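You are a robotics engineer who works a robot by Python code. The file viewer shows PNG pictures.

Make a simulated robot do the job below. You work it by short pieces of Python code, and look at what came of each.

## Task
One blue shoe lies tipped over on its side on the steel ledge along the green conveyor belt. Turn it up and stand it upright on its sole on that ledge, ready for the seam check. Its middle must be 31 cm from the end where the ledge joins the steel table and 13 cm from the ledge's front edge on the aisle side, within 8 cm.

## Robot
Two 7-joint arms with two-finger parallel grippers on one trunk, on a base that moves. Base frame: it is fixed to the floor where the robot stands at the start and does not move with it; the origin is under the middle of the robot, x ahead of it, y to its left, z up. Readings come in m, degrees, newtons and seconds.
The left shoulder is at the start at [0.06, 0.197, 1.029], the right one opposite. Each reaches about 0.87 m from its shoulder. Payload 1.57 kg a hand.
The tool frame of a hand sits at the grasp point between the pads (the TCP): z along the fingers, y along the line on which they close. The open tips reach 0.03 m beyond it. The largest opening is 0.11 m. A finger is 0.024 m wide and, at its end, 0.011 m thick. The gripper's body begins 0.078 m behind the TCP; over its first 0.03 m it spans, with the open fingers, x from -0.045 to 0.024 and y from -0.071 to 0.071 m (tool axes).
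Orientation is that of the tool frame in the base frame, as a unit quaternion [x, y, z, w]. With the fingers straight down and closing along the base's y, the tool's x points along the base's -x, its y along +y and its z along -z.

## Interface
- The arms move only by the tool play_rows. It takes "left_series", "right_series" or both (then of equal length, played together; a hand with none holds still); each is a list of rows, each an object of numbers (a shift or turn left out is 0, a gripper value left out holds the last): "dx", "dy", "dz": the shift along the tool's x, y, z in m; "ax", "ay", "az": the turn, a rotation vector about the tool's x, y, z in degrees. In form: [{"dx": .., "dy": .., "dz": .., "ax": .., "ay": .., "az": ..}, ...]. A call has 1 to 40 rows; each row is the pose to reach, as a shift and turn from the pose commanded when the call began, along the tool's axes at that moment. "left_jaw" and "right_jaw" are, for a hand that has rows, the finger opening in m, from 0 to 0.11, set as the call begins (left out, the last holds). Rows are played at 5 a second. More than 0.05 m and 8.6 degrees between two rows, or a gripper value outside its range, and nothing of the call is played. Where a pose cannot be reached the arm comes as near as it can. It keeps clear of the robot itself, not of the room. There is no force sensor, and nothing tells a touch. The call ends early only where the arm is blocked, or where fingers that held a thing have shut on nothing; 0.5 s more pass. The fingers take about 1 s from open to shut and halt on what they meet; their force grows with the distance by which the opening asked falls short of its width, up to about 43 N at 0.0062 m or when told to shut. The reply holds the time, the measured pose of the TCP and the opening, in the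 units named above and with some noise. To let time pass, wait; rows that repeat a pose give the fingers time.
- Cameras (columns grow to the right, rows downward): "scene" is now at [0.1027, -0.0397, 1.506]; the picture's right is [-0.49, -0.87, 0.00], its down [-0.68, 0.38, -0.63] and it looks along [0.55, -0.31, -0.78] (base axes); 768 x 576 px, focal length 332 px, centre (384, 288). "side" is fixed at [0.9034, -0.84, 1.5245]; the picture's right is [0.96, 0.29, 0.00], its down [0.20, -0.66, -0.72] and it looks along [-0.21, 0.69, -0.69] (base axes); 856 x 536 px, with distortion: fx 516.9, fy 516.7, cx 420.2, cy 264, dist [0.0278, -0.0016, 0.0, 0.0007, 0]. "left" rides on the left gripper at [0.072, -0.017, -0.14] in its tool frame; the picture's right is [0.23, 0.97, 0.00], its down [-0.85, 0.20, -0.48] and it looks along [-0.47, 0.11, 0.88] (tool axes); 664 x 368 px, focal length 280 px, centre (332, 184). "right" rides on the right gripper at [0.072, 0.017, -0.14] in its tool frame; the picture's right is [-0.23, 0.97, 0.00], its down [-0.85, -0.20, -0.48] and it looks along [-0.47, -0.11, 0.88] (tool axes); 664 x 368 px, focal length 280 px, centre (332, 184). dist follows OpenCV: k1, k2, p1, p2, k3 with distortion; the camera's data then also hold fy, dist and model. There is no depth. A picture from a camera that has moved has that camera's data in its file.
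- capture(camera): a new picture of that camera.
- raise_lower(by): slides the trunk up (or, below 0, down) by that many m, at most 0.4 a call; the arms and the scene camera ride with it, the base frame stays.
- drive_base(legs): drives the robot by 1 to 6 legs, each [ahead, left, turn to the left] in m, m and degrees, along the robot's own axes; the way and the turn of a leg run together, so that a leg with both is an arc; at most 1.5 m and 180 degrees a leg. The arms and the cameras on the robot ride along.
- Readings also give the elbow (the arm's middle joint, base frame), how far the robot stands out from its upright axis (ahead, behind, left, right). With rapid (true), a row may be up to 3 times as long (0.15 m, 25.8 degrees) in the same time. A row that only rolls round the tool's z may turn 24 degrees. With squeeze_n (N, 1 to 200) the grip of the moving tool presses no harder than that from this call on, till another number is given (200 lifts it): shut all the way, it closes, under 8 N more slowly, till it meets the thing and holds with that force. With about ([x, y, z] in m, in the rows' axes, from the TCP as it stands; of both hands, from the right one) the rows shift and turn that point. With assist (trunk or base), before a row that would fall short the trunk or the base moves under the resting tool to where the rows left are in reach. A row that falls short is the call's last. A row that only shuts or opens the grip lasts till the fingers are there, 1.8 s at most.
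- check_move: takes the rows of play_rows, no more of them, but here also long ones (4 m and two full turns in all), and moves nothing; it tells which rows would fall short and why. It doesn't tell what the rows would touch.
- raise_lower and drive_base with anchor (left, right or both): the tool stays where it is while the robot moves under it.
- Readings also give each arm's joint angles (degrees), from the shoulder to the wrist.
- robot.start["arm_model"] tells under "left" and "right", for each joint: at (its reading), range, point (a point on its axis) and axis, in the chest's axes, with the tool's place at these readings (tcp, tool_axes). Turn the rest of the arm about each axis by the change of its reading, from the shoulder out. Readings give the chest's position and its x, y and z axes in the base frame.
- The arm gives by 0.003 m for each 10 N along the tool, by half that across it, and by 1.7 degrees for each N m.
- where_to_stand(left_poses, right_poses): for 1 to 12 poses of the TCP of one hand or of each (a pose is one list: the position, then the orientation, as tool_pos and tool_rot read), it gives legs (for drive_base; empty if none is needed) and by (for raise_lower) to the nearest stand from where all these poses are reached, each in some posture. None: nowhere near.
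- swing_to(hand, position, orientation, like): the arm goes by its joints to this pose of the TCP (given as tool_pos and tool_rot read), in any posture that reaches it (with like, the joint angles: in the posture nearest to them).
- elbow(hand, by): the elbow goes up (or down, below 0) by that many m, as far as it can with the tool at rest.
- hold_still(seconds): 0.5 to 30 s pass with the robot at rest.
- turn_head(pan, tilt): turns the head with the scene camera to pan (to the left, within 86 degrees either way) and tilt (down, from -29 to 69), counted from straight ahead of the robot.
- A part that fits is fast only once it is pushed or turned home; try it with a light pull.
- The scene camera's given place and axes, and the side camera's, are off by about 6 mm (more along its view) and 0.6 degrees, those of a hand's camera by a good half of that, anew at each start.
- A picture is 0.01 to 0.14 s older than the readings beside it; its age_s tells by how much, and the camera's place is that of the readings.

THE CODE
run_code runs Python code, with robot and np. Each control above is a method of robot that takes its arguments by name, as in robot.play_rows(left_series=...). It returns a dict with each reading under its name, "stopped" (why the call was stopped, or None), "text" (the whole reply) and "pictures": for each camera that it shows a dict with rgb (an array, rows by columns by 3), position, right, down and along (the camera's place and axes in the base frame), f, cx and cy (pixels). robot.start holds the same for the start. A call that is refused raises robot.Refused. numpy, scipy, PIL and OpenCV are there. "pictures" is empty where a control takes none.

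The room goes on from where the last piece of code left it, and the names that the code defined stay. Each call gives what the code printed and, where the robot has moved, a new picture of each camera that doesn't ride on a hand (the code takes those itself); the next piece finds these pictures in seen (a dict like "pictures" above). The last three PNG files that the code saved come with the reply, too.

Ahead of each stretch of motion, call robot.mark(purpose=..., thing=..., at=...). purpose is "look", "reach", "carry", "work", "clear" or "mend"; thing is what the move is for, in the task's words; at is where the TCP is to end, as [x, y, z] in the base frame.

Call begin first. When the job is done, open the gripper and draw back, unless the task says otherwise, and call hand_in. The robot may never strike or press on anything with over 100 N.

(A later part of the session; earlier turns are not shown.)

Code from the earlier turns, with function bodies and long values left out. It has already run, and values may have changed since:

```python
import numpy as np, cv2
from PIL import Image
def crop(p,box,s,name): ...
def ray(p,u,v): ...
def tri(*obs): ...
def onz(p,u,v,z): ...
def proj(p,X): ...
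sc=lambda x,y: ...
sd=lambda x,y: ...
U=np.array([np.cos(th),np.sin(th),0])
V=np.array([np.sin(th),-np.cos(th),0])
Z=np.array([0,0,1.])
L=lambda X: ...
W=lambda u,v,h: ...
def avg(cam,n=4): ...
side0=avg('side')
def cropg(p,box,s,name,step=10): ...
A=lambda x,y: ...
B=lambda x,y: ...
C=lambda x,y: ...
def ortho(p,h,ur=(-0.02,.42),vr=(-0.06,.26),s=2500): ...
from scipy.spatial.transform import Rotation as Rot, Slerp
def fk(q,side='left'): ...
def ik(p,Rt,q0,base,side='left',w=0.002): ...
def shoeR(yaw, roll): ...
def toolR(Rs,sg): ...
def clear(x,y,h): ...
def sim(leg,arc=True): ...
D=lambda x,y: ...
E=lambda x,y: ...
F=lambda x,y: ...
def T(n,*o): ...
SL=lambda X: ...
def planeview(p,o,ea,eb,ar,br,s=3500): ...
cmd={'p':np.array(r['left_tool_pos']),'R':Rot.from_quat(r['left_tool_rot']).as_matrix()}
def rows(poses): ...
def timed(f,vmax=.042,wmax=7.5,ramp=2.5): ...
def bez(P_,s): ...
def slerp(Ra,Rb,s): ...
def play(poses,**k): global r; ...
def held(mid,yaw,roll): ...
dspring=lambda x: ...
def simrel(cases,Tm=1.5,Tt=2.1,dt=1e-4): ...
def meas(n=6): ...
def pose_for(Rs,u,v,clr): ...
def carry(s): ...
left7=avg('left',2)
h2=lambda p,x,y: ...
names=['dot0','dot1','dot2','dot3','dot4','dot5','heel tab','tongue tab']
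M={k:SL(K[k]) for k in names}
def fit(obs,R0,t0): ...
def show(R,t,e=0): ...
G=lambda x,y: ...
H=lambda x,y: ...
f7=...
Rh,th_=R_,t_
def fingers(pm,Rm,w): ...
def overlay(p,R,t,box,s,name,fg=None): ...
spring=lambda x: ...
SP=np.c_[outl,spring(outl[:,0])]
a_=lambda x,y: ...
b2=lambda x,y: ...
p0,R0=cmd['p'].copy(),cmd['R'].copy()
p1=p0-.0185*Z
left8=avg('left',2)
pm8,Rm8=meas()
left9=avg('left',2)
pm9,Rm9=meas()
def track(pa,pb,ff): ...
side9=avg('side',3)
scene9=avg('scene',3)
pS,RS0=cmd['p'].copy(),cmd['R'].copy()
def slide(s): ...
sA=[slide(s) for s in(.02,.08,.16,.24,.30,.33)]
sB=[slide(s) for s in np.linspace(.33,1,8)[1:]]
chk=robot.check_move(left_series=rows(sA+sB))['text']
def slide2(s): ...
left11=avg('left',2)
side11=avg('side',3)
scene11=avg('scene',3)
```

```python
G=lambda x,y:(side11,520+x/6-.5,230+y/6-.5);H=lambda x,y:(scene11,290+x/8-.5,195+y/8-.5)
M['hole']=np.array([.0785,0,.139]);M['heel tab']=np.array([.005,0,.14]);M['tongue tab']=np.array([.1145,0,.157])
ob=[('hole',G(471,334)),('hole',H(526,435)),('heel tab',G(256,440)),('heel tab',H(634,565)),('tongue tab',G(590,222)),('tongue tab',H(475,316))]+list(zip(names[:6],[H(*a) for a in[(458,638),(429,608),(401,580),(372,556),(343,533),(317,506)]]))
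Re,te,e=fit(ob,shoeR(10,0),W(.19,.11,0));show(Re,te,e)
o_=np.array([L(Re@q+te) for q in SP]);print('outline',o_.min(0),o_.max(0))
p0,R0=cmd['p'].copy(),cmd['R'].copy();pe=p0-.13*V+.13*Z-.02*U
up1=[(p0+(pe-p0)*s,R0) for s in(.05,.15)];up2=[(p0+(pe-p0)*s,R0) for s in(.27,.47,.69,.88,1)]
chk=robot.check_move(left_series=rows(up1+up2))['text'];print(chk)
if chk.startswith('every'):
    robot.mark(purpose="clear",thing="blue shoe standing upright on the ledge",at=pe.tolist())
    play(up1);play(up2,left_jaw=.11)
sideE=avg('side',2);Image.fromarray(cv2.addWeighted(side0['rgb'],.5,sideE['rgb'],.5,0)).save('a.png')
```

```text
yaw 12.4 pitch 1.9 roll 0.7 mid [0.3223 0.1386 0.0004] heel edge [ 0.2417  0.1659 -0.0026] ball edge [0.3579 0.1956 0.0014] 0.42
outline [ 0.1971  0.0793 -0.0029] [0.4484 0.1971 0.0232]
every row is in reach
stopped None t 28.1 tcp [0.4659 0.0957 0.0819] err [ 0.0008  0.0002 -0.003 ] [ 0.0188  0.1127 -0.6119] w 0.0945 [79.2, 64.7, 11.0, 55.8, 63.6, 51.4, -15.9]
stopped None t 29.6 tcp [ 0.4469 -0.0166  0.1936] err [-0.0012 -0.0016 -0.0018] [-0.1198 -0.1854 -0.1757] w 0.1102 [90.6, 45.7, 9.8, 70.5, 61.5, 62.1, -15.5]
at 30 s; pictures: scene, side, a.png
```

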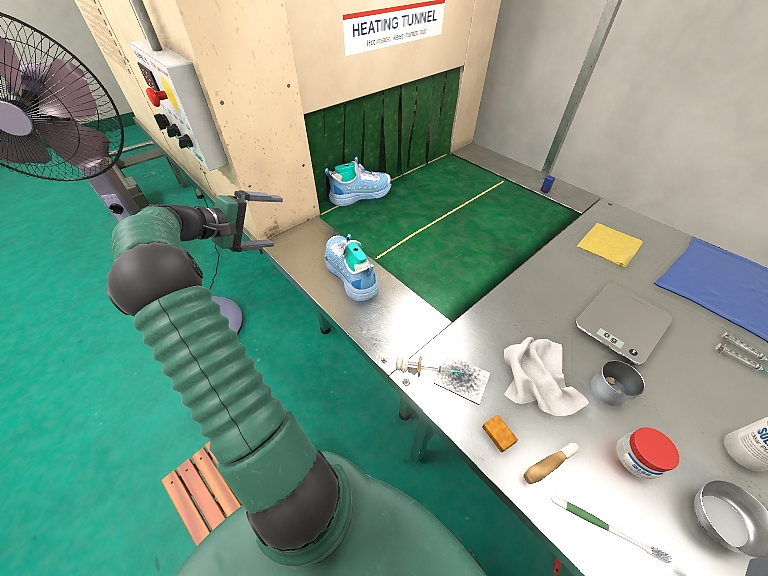

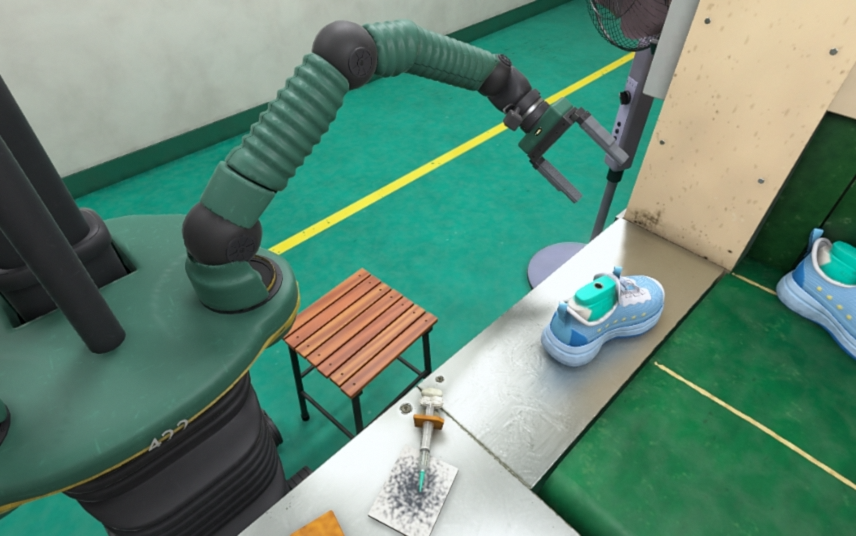

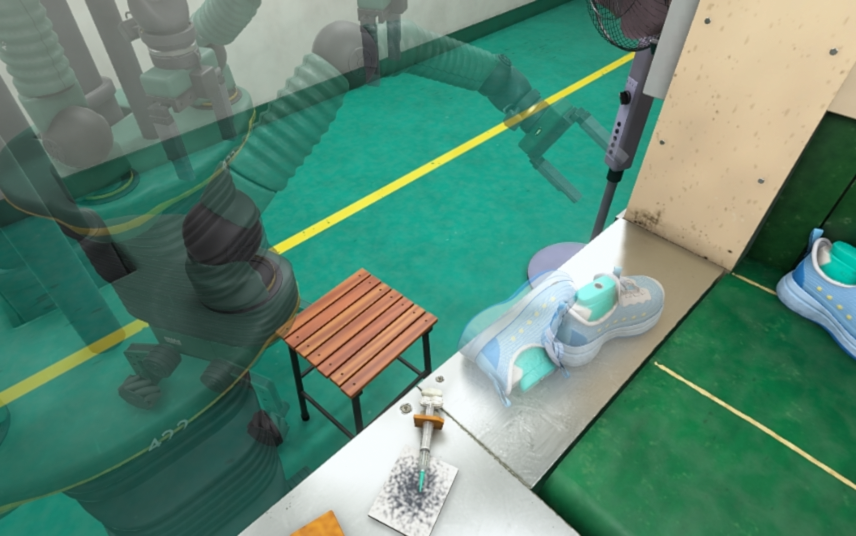

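Request:
hand_in()

```text
Handed in.
```

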